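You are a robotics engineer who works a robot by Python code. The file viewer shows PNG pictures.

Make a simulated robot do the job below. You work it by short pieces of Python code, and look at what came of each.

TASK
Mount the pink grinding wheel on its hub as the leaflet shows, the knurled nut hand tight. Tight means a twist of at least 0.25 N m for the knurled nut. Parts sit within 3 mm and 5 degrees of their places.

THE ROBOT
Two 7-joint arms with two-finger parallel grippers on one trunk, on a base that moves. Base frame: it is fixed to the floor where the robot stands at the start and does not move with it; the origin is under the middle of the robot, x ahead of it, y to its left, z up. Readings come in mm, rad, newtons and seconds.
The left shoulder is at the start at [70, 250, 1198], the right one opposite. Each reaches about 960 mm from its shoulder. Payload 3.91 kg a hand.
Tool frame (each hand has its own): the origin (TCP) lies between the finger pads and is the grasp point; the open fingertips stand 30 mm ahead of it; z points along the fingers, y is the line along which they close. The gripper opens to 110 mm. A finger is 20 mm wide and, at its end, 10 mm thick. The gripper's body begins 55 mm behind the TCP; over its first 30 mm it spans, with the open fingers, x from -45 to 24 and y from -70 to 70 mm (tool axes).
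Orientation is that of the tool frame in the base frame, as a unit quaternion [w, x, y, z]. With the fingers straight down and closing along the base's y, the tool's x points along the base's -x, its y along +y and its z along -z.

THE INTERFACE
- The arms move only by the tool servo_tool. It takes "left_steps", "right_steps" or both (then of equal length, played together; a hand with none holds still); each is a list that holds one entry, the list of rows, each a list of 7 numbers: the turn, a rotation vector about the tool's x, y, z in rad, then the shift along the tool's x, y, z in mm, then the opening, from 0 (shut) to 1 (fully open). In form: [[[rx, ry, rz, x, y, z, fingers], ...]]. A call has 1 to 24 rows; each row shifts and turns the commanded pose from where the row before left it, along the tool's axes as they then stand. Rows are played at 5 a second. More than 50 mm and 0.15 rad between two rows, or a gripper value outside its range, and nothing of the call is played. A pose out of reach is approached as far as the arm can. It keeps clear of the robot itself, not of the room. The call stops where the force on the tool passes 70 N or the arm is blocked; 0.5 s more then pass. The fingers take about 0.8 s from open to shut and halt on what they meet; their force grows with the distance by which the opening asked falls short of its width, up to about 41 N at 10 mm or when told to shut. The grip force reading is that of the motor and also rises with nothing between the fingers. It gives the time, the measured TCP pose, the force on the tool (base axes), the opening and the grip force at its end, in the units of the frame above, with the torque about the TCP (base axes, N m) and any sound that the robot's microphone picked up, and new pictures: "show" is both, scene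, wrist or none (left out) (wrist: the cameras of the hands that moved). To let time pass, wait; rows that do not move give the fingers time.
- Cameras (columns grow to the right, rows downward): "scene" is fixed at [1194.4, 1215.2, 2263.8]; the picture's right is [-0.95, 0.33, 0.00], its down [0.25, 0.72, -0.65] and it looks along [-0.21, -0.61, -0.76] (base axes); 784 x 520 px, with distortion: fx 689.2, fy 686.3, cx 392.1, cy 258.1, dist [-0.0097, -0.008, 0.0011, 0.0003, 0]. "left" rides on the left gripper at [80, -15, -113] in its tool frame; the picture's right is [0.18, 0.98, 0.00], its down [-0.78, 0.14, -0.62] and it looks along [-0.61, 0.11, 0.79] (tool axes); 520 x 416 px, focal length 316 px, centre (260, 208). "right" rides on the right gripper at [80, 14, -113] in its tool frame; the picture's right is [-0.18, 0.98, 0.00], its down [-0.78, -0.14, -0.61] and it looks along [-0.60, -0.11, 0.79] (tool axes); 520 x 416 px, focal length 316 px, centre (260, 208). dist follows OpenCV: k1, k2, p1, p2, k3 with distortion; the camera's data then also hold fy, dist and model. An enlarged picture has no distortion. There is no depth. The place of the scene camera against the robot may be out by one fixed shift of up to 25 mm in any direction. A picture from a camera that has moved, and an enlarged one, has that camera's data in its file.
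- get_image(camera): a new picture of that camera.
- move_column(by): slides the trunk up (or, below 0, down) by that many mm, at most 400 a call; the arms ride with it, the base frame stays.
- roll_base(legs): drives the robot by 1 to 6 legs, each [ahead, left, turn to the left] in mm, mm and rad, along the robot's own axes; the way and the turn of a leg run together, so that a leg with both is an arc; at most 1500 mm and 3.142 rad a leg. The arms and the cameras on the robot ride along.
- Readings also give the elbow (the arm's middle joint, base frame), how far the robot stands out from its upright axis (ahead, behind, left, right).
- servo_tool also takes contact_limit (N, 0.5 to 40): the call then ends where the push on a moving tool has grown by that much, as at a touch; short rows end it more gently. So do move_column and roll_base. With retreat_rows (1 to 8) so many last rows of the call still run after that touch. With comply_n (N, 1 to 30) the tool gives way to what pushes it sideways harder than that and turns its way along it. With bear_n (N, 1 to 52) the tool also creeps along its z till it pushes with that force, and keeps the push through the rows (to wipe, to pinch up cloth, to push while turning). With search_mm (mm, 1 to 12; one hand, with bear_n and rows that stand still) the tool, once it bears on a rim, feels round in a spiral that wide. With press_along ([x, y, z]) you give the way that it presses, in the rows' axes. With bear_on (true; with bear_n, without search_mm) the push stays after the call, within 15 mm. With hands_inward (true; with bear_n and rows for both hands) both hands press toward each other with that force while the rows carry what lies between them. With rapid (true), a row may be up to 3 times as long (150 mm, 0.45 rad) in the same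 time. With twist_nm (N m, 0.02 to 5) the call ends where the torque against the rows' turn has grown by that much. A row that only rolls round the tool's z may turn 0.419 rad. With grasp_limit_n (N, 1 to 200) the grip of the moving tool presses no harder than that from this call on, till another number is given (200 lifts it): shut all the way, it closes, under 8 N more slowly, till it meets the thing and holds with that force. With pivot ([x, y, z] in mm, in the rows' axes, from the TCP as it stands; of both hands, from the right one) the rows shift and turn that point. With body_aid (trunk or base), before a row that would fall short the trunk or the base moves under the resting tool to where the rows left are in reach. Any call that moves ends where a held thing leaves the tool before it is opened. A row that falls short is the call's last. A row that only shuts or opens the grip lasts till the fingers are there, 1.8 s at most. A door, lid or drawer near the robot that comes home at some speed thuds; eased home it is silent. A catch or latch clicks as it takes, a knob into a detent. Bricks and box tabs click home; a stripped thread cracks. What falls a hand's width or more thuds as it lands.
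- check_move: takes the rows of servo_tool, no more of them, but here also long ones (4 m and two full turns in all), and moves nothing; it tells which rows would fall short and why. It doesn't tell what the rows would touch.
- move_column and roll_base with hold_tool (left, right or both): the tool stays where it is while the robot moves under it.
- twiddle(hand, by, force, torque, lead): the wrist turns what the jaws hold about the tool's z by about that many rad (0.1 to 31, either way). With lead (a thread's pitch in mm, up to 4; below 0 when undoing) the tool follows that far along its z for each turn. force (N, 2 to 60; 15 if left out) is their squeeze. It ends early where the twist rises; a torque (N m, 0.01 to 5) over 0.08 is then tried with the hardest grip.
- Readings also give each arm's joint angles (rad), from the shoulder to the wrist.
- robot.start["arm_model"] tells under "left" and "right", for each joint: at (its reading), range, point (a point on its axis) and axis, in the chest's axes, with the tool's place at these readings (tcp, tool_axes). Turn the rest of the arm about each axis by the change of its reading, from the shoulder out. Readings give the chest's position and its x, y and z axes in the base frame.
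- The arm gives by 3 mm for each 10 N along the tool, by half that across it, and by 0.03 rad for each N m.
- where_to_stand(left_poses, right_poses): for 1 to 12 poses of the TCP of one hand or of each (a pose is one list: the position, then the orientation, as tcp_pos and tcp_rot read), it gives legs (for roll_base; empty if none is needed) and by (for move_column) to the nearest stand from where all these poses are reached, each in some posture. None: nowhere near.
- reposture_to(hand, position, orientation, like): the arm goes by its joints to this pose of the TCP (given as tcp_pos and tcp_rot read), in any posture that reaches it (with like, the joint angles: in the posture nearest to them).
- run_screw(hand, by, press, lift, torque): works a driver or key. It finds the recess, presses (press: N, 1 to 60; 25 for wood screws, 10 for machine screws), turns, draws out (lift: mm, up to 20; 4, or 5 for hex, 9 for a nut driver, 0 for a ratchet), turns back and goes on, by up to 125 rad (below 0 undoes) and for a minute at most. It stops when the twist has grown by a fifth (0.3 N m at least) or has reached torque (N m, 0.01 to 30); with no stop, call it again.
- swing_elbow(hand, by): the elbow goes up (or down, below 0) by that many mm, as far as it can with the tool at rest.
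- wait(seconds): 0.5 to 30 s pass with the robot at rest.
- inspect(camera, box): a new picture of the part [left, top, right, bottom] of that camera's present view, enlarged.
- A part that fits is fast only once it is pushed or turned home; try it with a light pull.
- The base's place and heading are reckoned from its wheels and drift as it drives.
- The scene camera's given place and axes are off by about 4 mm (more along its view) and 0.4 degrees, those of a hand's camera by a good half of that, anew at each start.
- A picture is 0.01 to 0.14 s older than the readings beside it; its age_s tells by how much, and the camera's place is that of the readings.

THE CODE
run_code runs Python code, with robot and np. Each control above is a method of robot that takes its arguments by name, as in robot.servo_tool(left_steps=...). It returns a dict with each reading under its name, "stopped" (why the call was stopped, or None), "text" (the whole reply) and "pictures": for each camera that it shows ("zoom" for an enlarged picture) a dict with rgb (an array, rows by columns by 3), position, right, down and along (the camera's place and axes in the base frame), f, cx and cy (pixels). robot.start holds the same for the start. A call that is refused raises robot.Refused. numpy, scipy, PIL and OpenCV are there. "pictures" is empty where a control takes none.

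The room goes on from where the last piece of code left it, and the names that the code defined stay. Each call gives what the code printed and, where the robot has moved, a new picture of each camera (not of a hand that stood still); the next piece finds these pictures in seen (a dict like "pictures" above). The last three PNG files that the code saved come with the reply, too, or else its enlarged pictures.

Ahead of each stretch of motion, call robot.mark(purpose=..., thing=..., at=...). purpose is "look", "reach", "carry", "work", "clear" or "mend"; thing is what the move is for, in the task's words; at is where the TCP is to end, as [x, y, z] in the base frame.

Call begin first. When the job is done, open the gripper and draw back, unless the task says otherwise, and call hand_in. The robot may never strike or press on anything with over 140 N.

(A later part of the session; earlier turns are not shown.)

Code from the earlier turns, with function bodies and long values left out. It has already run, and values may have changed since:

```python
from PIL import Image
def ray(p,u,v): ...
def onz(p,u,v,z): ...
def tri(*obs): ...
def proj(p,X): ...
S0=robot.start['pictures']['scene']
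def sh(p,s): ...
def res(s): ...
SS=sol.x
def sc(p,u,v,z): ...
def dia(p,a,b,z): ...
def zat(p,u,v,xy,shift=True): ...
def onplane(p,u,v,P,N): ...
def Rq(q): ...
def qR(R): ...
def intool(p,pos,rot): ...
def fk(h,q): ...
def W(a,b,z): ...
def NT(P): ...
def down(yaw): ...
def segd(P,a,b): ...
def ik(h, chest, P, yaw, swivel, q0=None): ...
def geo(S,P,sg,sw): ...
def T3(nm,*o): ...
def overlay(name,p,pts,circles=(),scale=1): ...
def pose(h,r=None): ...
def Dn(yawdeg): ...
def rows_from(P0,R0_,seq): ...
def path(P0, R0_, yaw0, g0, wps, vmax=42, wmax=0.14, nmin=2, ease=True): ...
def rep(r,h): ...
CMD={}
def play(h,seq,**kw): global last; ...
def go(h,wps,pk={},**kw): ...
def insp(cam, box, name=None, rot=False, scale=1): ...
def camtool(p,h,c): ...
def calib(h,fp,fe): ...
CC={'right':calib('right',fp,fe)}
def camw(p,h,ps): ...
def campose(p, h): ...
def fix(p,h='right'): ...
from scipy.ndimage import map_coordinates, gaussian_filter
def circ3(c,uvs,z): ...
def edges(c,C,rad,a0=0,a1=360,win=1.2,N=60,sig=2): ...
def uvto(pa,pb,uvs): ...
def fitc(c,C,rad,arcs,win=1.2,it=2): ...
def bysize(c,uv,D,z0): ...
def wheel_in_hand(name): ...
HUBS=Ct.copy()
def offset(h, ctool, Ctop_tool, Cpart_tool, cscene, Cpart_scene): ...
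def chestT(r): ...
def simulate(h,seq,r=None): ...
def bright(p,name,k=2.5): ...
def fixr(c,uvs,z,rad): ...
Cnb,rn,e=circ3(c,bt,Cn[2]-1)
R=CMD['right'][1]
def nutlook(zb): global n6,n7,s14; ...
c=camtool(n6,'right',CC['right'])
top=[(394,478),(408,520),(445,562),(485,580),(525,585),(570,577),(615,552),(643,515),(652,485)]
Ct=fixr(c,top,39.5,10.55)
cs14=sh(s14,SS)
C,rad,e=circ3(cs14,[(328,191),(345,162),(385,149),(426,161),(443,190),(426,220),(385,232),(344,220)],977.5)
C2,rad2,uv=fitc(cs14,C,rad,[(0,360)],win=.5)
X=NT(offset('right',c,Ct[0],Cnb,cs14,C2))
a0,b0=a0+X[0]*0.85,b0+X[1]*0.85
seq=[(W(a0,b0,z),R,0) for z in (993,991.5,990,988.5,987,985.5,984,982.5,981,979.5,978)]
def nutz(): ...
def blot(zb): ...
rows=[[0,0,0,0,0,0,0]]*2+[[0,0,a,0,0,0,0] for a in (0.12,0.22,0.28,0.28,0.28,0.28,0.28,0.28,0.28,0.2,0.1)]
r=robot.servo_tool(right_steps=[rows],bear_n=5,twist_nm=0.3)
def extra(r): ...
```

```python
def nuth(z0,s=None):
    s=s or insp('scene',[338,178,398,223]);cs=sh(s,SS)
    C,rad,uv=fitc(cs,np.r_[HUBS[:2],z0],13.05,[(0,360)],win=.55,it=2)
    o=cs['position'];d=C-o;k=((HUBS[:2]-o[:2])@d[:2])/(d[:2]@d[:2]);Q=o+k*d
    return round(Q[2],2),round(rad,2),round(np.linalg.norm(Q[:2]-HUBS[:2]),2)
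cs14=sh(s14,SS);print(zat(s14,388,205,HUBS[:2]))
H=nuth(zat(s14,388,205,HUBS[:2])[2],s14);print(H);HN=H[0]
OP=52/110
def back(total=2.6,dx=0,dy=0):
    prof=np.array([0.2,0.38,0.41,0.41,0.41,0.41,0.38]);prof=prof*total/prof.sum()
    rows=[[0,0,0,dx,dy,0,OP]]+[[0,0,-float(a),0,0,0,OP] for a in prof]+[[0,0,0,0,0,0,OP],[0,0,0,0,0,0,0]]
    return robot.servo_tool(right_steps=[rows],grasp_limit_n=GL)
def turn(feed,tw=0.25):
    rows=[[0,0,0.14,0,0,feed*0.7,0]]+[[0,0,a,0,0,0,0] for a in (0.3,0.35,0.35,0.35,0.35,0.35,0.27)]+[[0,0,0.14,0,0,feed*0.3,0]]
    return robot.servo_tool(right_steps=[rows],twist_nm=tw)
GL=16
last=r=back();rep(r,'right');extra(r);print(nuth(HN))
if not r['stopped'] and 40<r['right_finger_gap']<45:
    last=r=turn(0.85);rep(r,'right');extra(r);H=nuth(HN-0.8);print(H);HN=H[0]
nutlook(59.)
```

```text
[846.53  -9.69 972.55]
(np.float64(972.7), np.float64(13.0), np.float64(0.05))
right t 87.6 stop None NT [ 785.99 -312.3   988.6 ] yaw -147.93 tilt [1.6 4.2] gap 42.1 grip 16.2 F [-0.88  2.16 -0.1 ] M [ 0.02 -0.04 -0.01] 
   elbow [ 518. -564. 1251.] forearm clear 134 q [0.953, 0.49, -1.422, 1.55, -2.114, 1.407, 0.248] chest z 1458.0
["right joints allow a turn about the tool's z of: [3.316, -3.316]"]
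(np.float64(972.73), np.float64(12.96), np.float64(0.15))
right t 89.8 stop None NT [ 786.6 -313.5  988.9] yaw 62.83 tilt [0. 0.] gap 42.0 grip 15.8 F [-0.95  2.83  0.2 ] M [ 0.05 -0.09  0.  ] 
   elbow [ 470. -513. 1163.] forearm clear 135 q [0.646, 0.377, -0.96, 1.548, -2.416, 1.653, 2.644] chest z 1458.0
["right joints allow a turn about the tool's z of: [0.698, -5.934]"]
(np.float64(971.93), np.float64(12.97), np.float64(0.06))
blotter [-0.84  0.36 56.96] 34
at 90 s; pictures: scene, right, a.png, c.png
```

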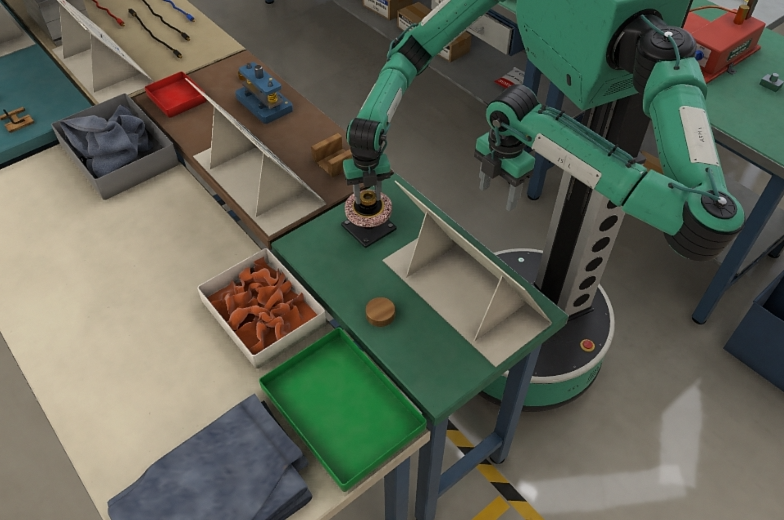

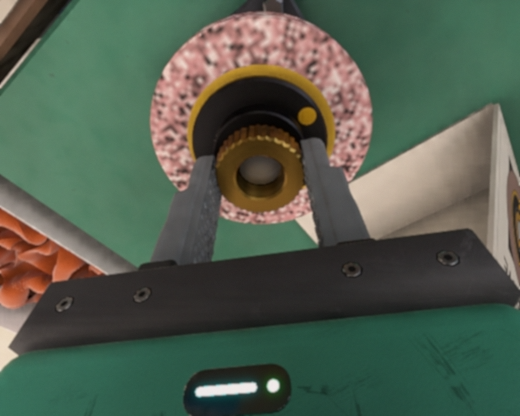

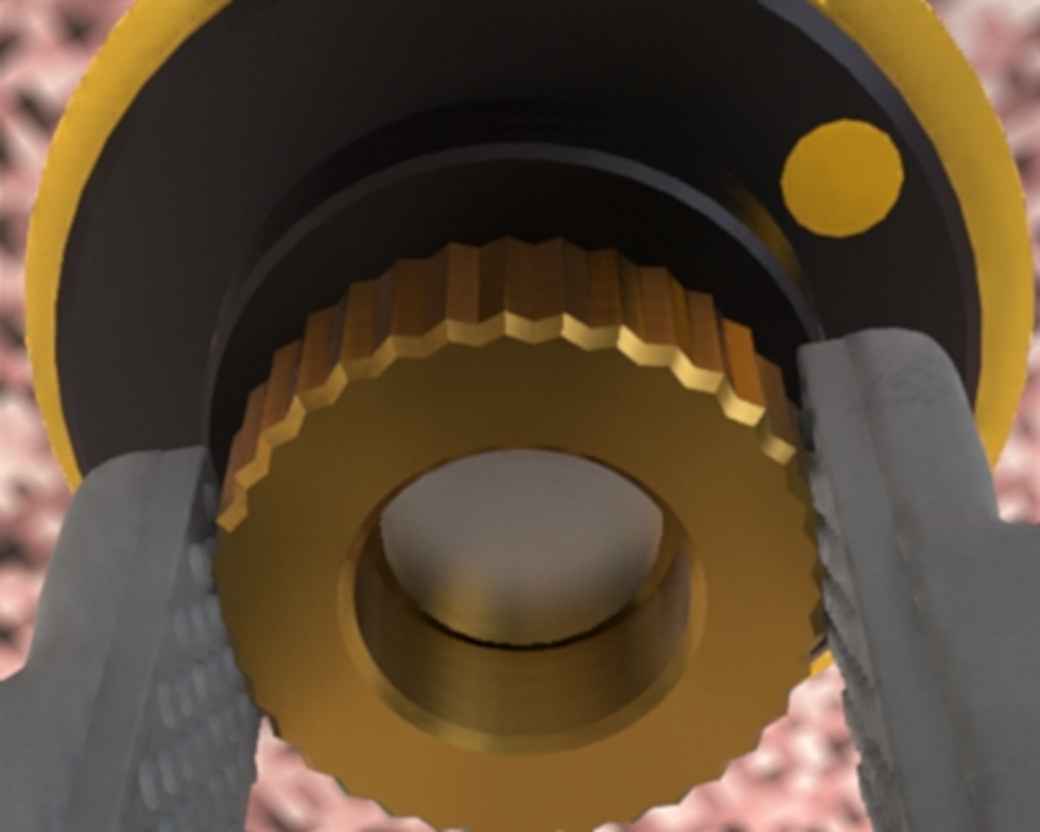

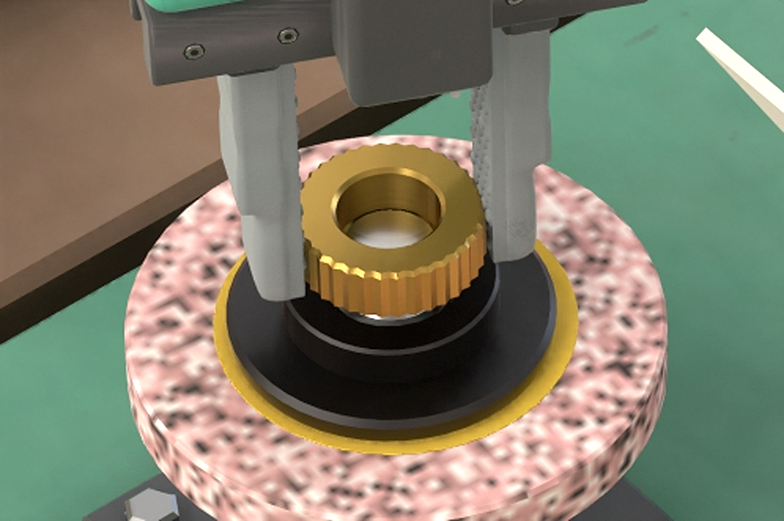

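```python
def stroke(dx=0,dy=0):
    global last,HN
    last=r=back(dx=dx,dy=dy)
    if r['stopped'] or not 40<r['right_finger_gap']<45: rep(r,'right');extra(r);return False
    last=r=turn(0.8);H=nuth(HN-0.8);dz=HN-H[0];HN=H[0]
    print(r['time'],r['stopped'],'nut',float(H[0]),float(H[2]),'z',r['right_tcp_pos'][2],'F',NT(np.array(r['right_ft_force'])),'Mz',r['right_ft_torque'][2],'elbow',NT(np.array(r['right_elbow'])).round(),'q7',r['right_joint angles'][6])
    if r['stopped']: extra(r)
    return not r['stopped'] and dz>0.4 and np.linalg.norm(r['right_ft_force'])<10
ok=stroke(-0.35,0.4)
for i in range(7):
    if not ok or HN<966.3: break
    ok=stroke()
nutlook(51.)
```

```text
95.2 None nut 971.1 0.07 z 988.4 F [-0.03  3.55 -0.2 ] Mz 0.04 elbow [ 469. -511. 1164.] q7 2.637
101.0 None nut 970.27 0.08 z 986.9 F [-0.6   3.45 -0.6 ] Mz 0.03 elbow [ 471. -512. 1163.] q7 2.646
106.5 None nut 969.46 0.06 z 985.4 F [-1.15  2.58  0.8 ] Mz 0.07 elbow [ 472. -516. 1165.] q7 2.649
112.1 None nut 968.61 0.11 z 986.0 F [1.71 2.23 1.9 ] Mz 0.02 elbow [ 472. -517. 1165.] q7 2.653
117.8 None nut 967.78 0.11 z 984.4 F [-0.47  2.11  1.6 ] Mz 0.05 elbow [ 474. -517. 1166.] q7 2.656
123.2 None nut 966.95 0.08 z 984.6 F [-2.31 -2.11  1.7 ] Mz 0.03 elbow [ 474. -517. 1166.] q7 2.66
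128.7 None nut 966.1 0.09 z 983.1 F [-1.31 -1.75 -0.6 ] Mz 0.05 elbow [ 473. -519. 1167.] q7 2.662
blotter [-1.06  0.35 52.25] 39
at 129 s; pictures: scene, right, a.png, c.png
```

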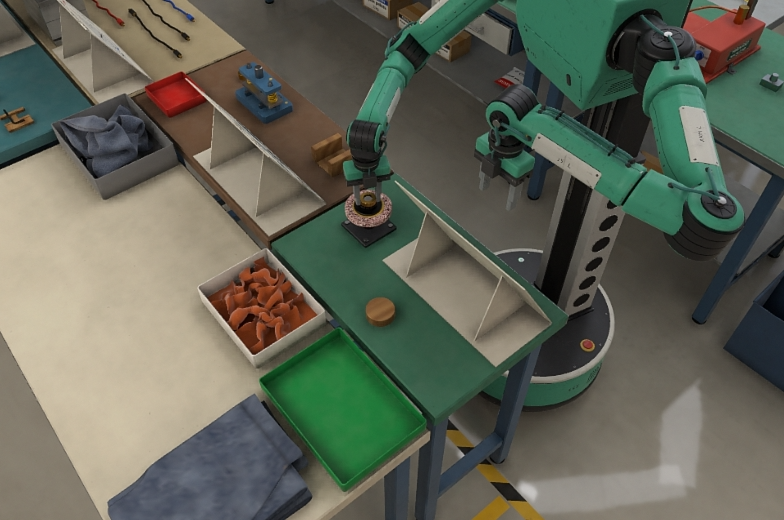

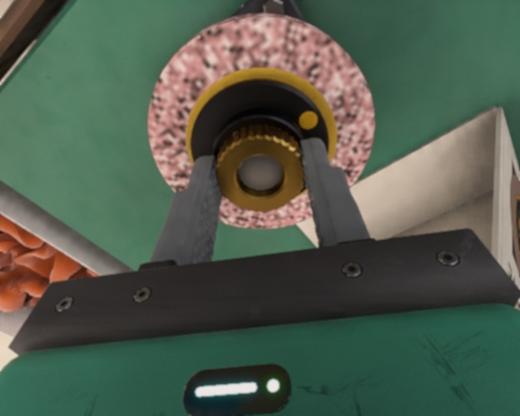

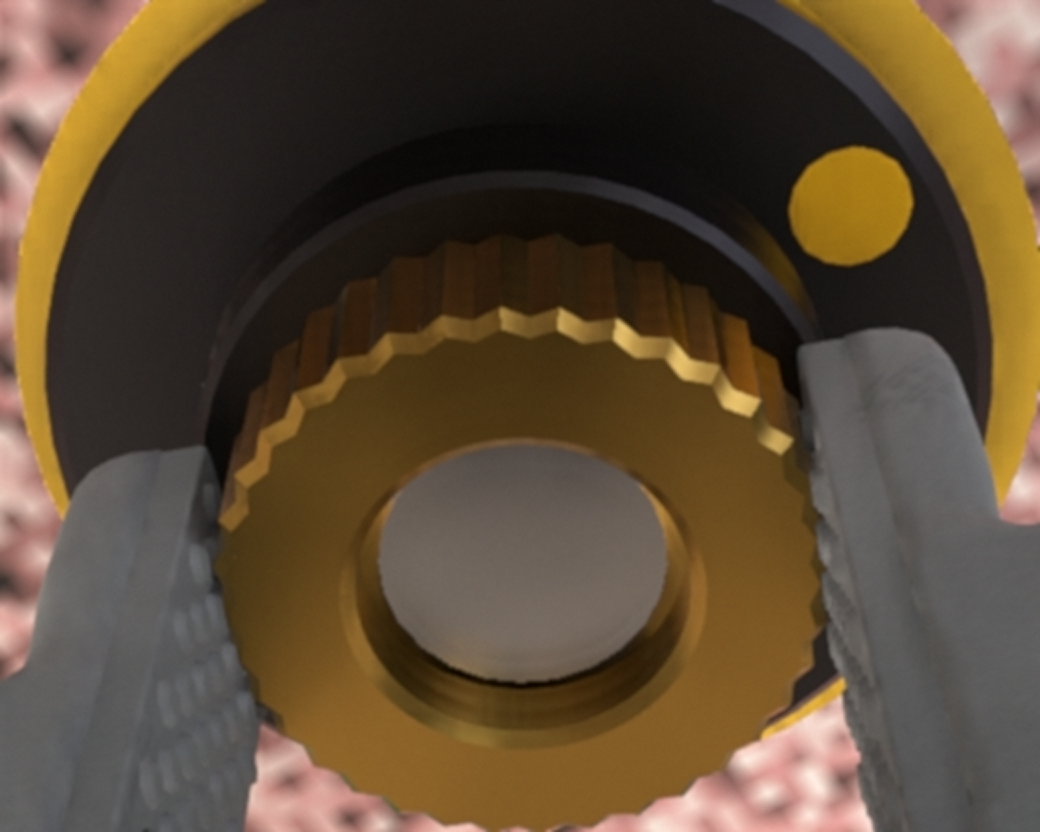

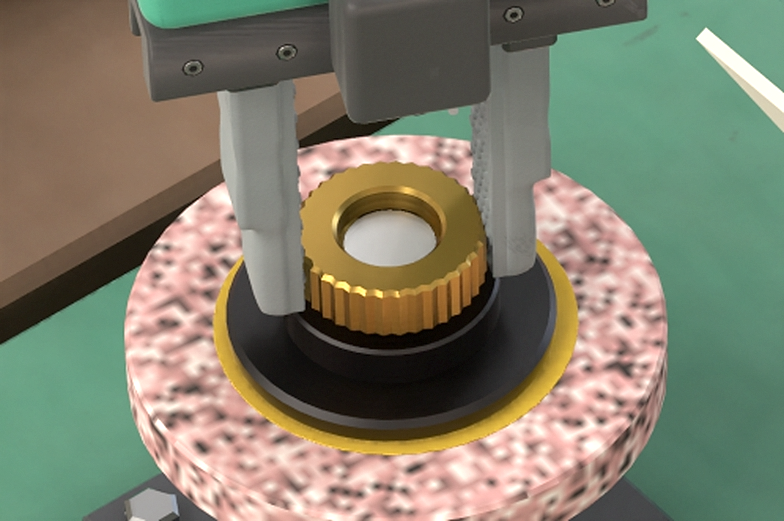

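```python
def turn(feed,tw=0.25):
    N=18
    return robot.servo_tool(right_steps=[[[0,0,2.6/N,0,0,feed/N,0]]*N],twist_nm=tw)
GL=20
for i in range(4):
    ok=stroke()
    if not ok: break
rep(last,'right')
nutlook(50.)
```

```text
136.1 None nut 965.24 0.11 z 982.8 F [ 0.17 -1.78  0.7 ] Mz 0.03 elbow [ 473. -518. 1166.] q7 2.663
143.1 stopped in row 18 (right hand): the torque grew by the amount asked; the commanded pose is now the measured one nut 964.55 0.11 z 982.7 F [-0.76  1.36 -0.5 ] Mz -0.09 elbow [ 480. -527. 1180.] q7 2.389
["right joints allow a turn about the tool's z of: [1.047, -5.585]", 'stopped in row 18 (right hand): the torque grew by the amount asked; the commanded pose is now the measured one']
right t 143.1 stop stopped in row 18 (right hand): the torque grew by the amount asked; the commanded pose is now the measured one NT [ 785.35 -313.12  982.7 ] yaw 80.43 tilt [-2.7  0.7] gap 42.3 grip 15.6 F [-0.76  1.36 -0.5 ] M [ 0.02 -0.02 -0.09] 
   elbow [ 480. -527. 1180.] forearm clear 132 q [0.709, 0.414, -1.07, 1.538, -2.342, 1.592, 2.389] chest z 1458.0
blotter [-1.3   0.43 51.47] 34
at 143 s; pictures: scene, right, a.png, c.png
```

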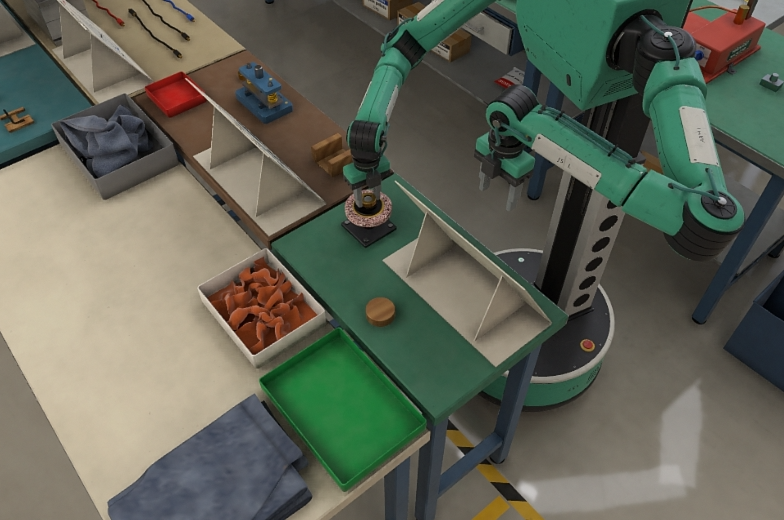

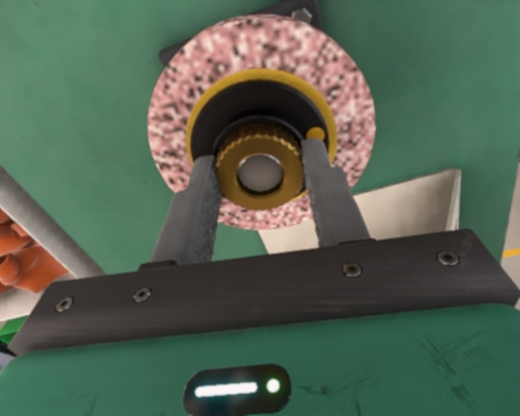

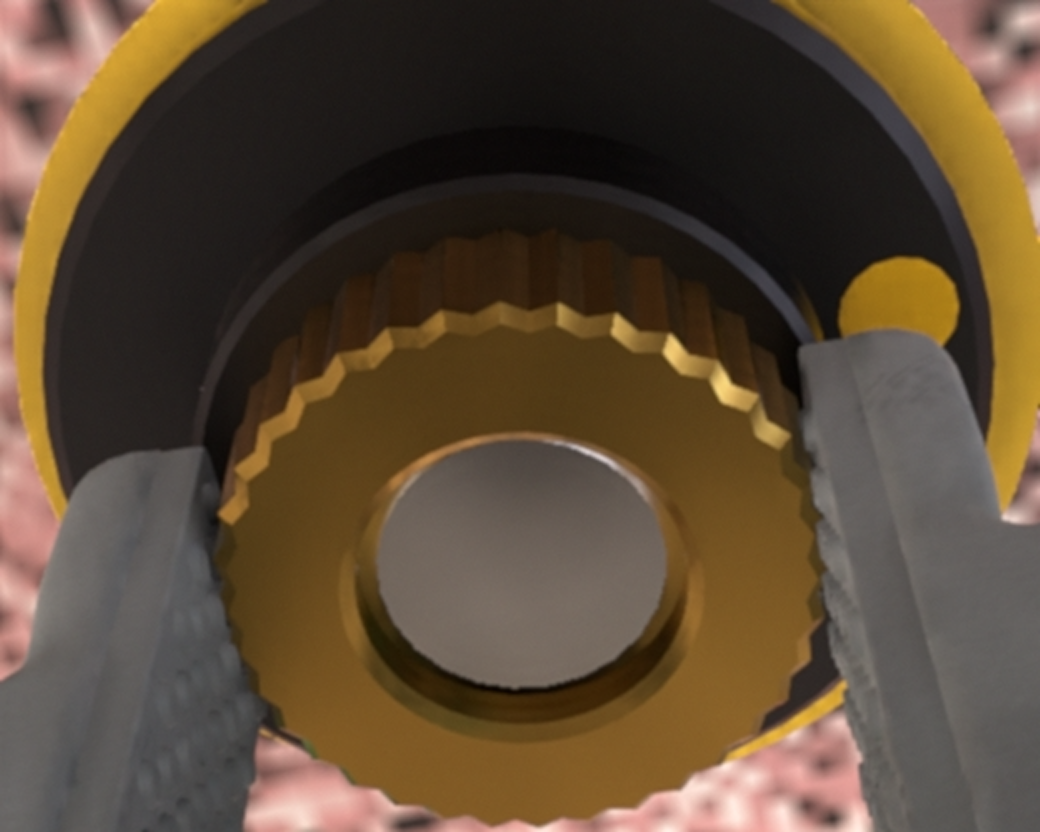

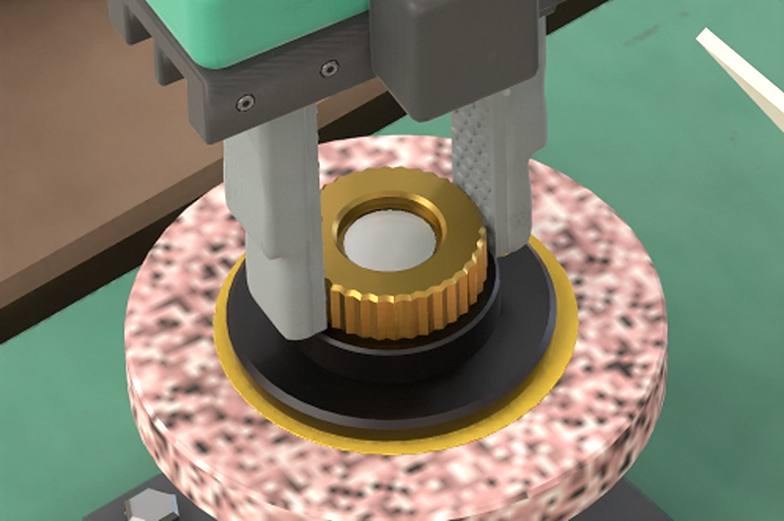

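```python
rows=[[0,0,0,0,0,0,0]]*2+[[0,0,0.014,0,0,0,0]]*20
last=r=robot.servo_tool(right_steps=[rows],twist_nm=0.6,grasp_limit_n=200);rep(r,'right');extra(r);print(nuth(HN))
nutlook(51.)
```

```text
right t 145.5 stop stopped in row 7 (right hand): the torque grew by the amount asked; the commanded pose is now the measured one NT [ 785.31 -313.22  982.7 ] yaw 78.48 tilt [0.8 2.7] gap 42.2 grip 39.9 F [ 0.03 -0.76  0.4 ] M [ 0.01  0.08 -0.13] 
   elbow [ 481. -527. 1178.] forearm clear 132 q [0.703, 0.412, -1.061, 1.538, -2.347, 1.593, 2.421] chest z 1457.9
["right joints allow a turn about the tool's z of: [0.873, -5.585]", 'stopped in row 7 (right hand): the torque grew by the amount asked; the commanded pose is now the measured one']
(np.float64(964.55), np.float64(12.94), np.float64(0.11))
blotter [-1.31  0.43 51.5 ] 33
at 146 s; pictures: scene, a.png, c.png
```

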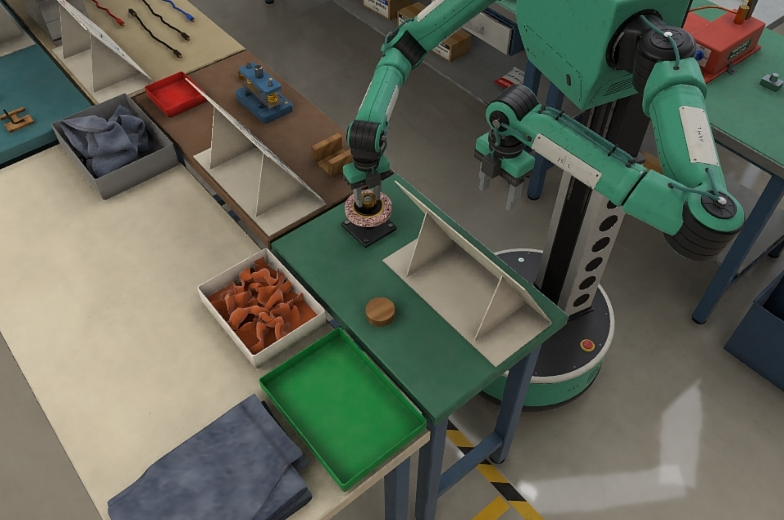

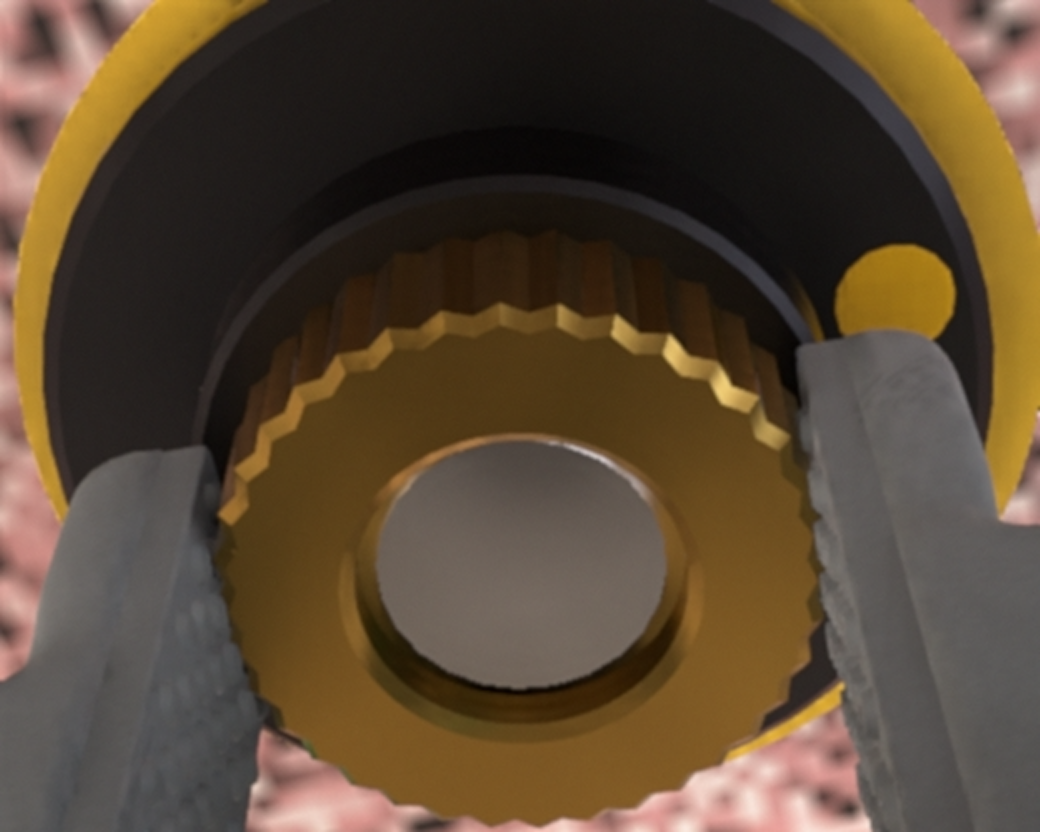

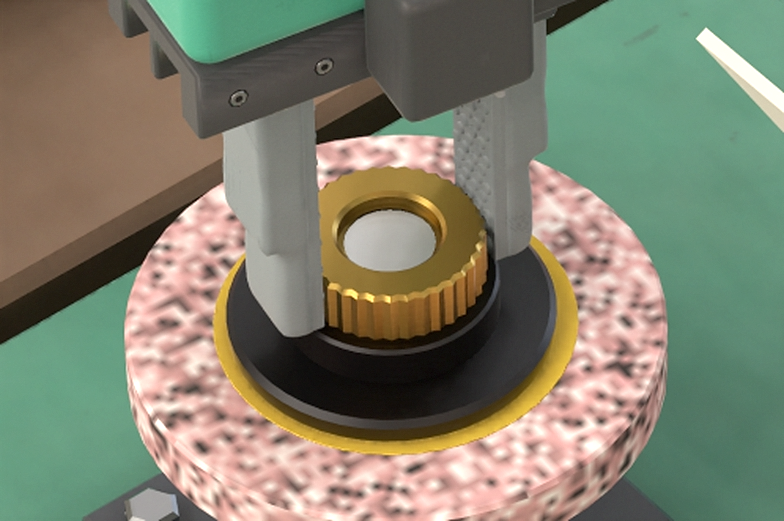

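```python
robot.mark(purpose="clear", thing="knurled nut", at=W(775,-335,1130).round().tolist())
g=66/110
rows=[[0,0,0,0,0,0,g],[0,0,0,0,0,0,g],[0,0,0,0,0,-14,g],[0,0,0,0,0,-28,g],[0,0,0,5,0,-38,g],[0,0,0,9,0,-38,g],[0,0,0,8,0,-28,g]]
last=r=robot.servo_tool(right_steps=[rows]);rep(r,'right');extra(r);print(nuth(HN))
e1=insp('right',[170,10,350,154],'a.png',scale=1.5)
e2=insp('scene',[330,178,410,250],'b.png');bright(e2,'b.png',1.3)
S9=robot.get_image(camera='scene')['pictures']['scene']
A=S0['rgb'].astype(float);B=S9['rgb'].astype(float);B*=np.median(A/np.maximum(B,1),axis=(0,1))
Image.fromarray(np.clip(np.abs(A-B)*4,0,255).astype(np.uint8)).save('c.png')
cs=sh(e2,SS);print('blotter',fitc(cs,np.array([846,-10,934.5]),42,[(-50,150)],win=1)[:2],HUBS)
d=NT(onz(camw(e1,'right',pose('right')),0,0,0))
```

```text
right t 147.6 stop None NT [ 780.78 -335.9  1129.  ] yaw 78.8 tilt [1.8 1. ] gap 66.0 grip 0.0 F [ 0.07  0.19 -0.2 ] M [0.   0.03 0.  ] 
   elbow [ 500. -569. 1238.] forearm clear 248 q [0.88, 0.51, -1.005, 1.766, -2.136, 1.822, 2.513] chest z 1457.8
["right joints allow a turn about the tool's z of: [0.524, -5.585]"]
(np.float64(964.56), np.float64(12.97), np.float64(0.15))
blotter (array([845.92,  -9.89, 934.5 ]), np.float64(42.116423190174686)) [846.47  -9.68 960.5 ]
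at 148 s; pictures: scene, right, a.png, b.png, c.png
```

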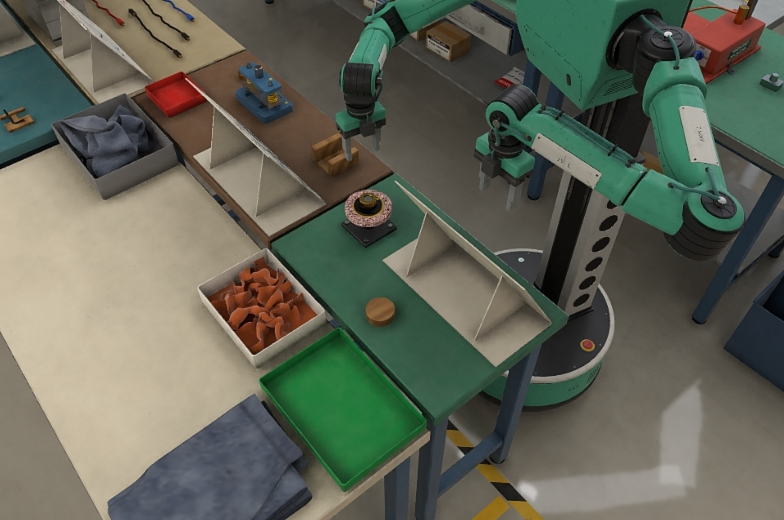

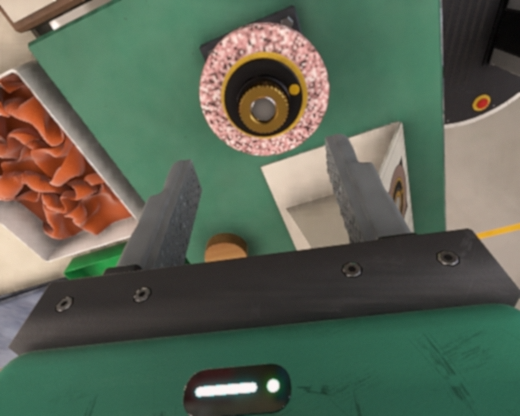

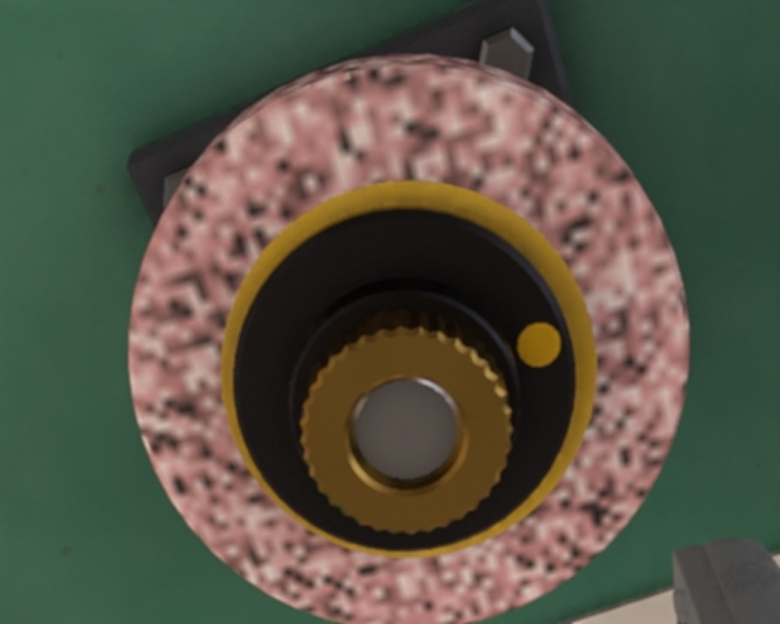

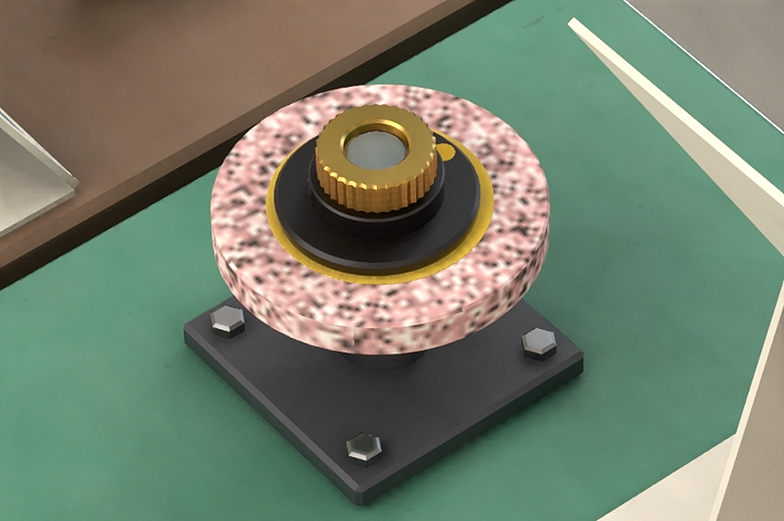

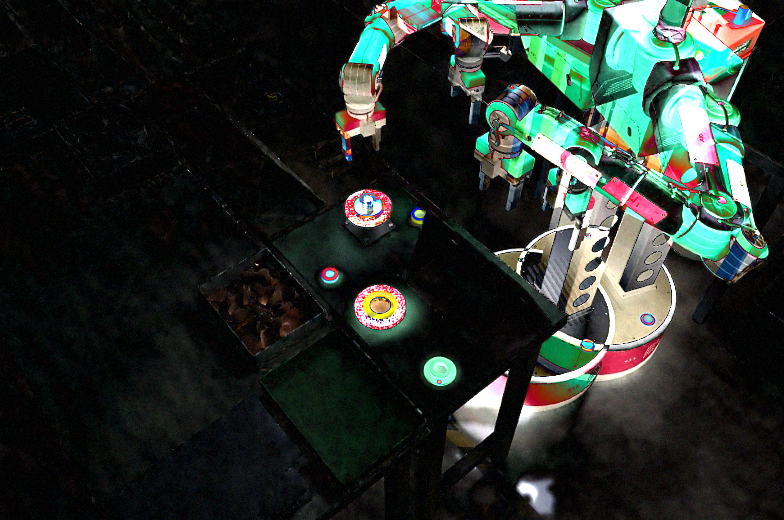

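Request:
hand_in()

```text
Handed in.
```

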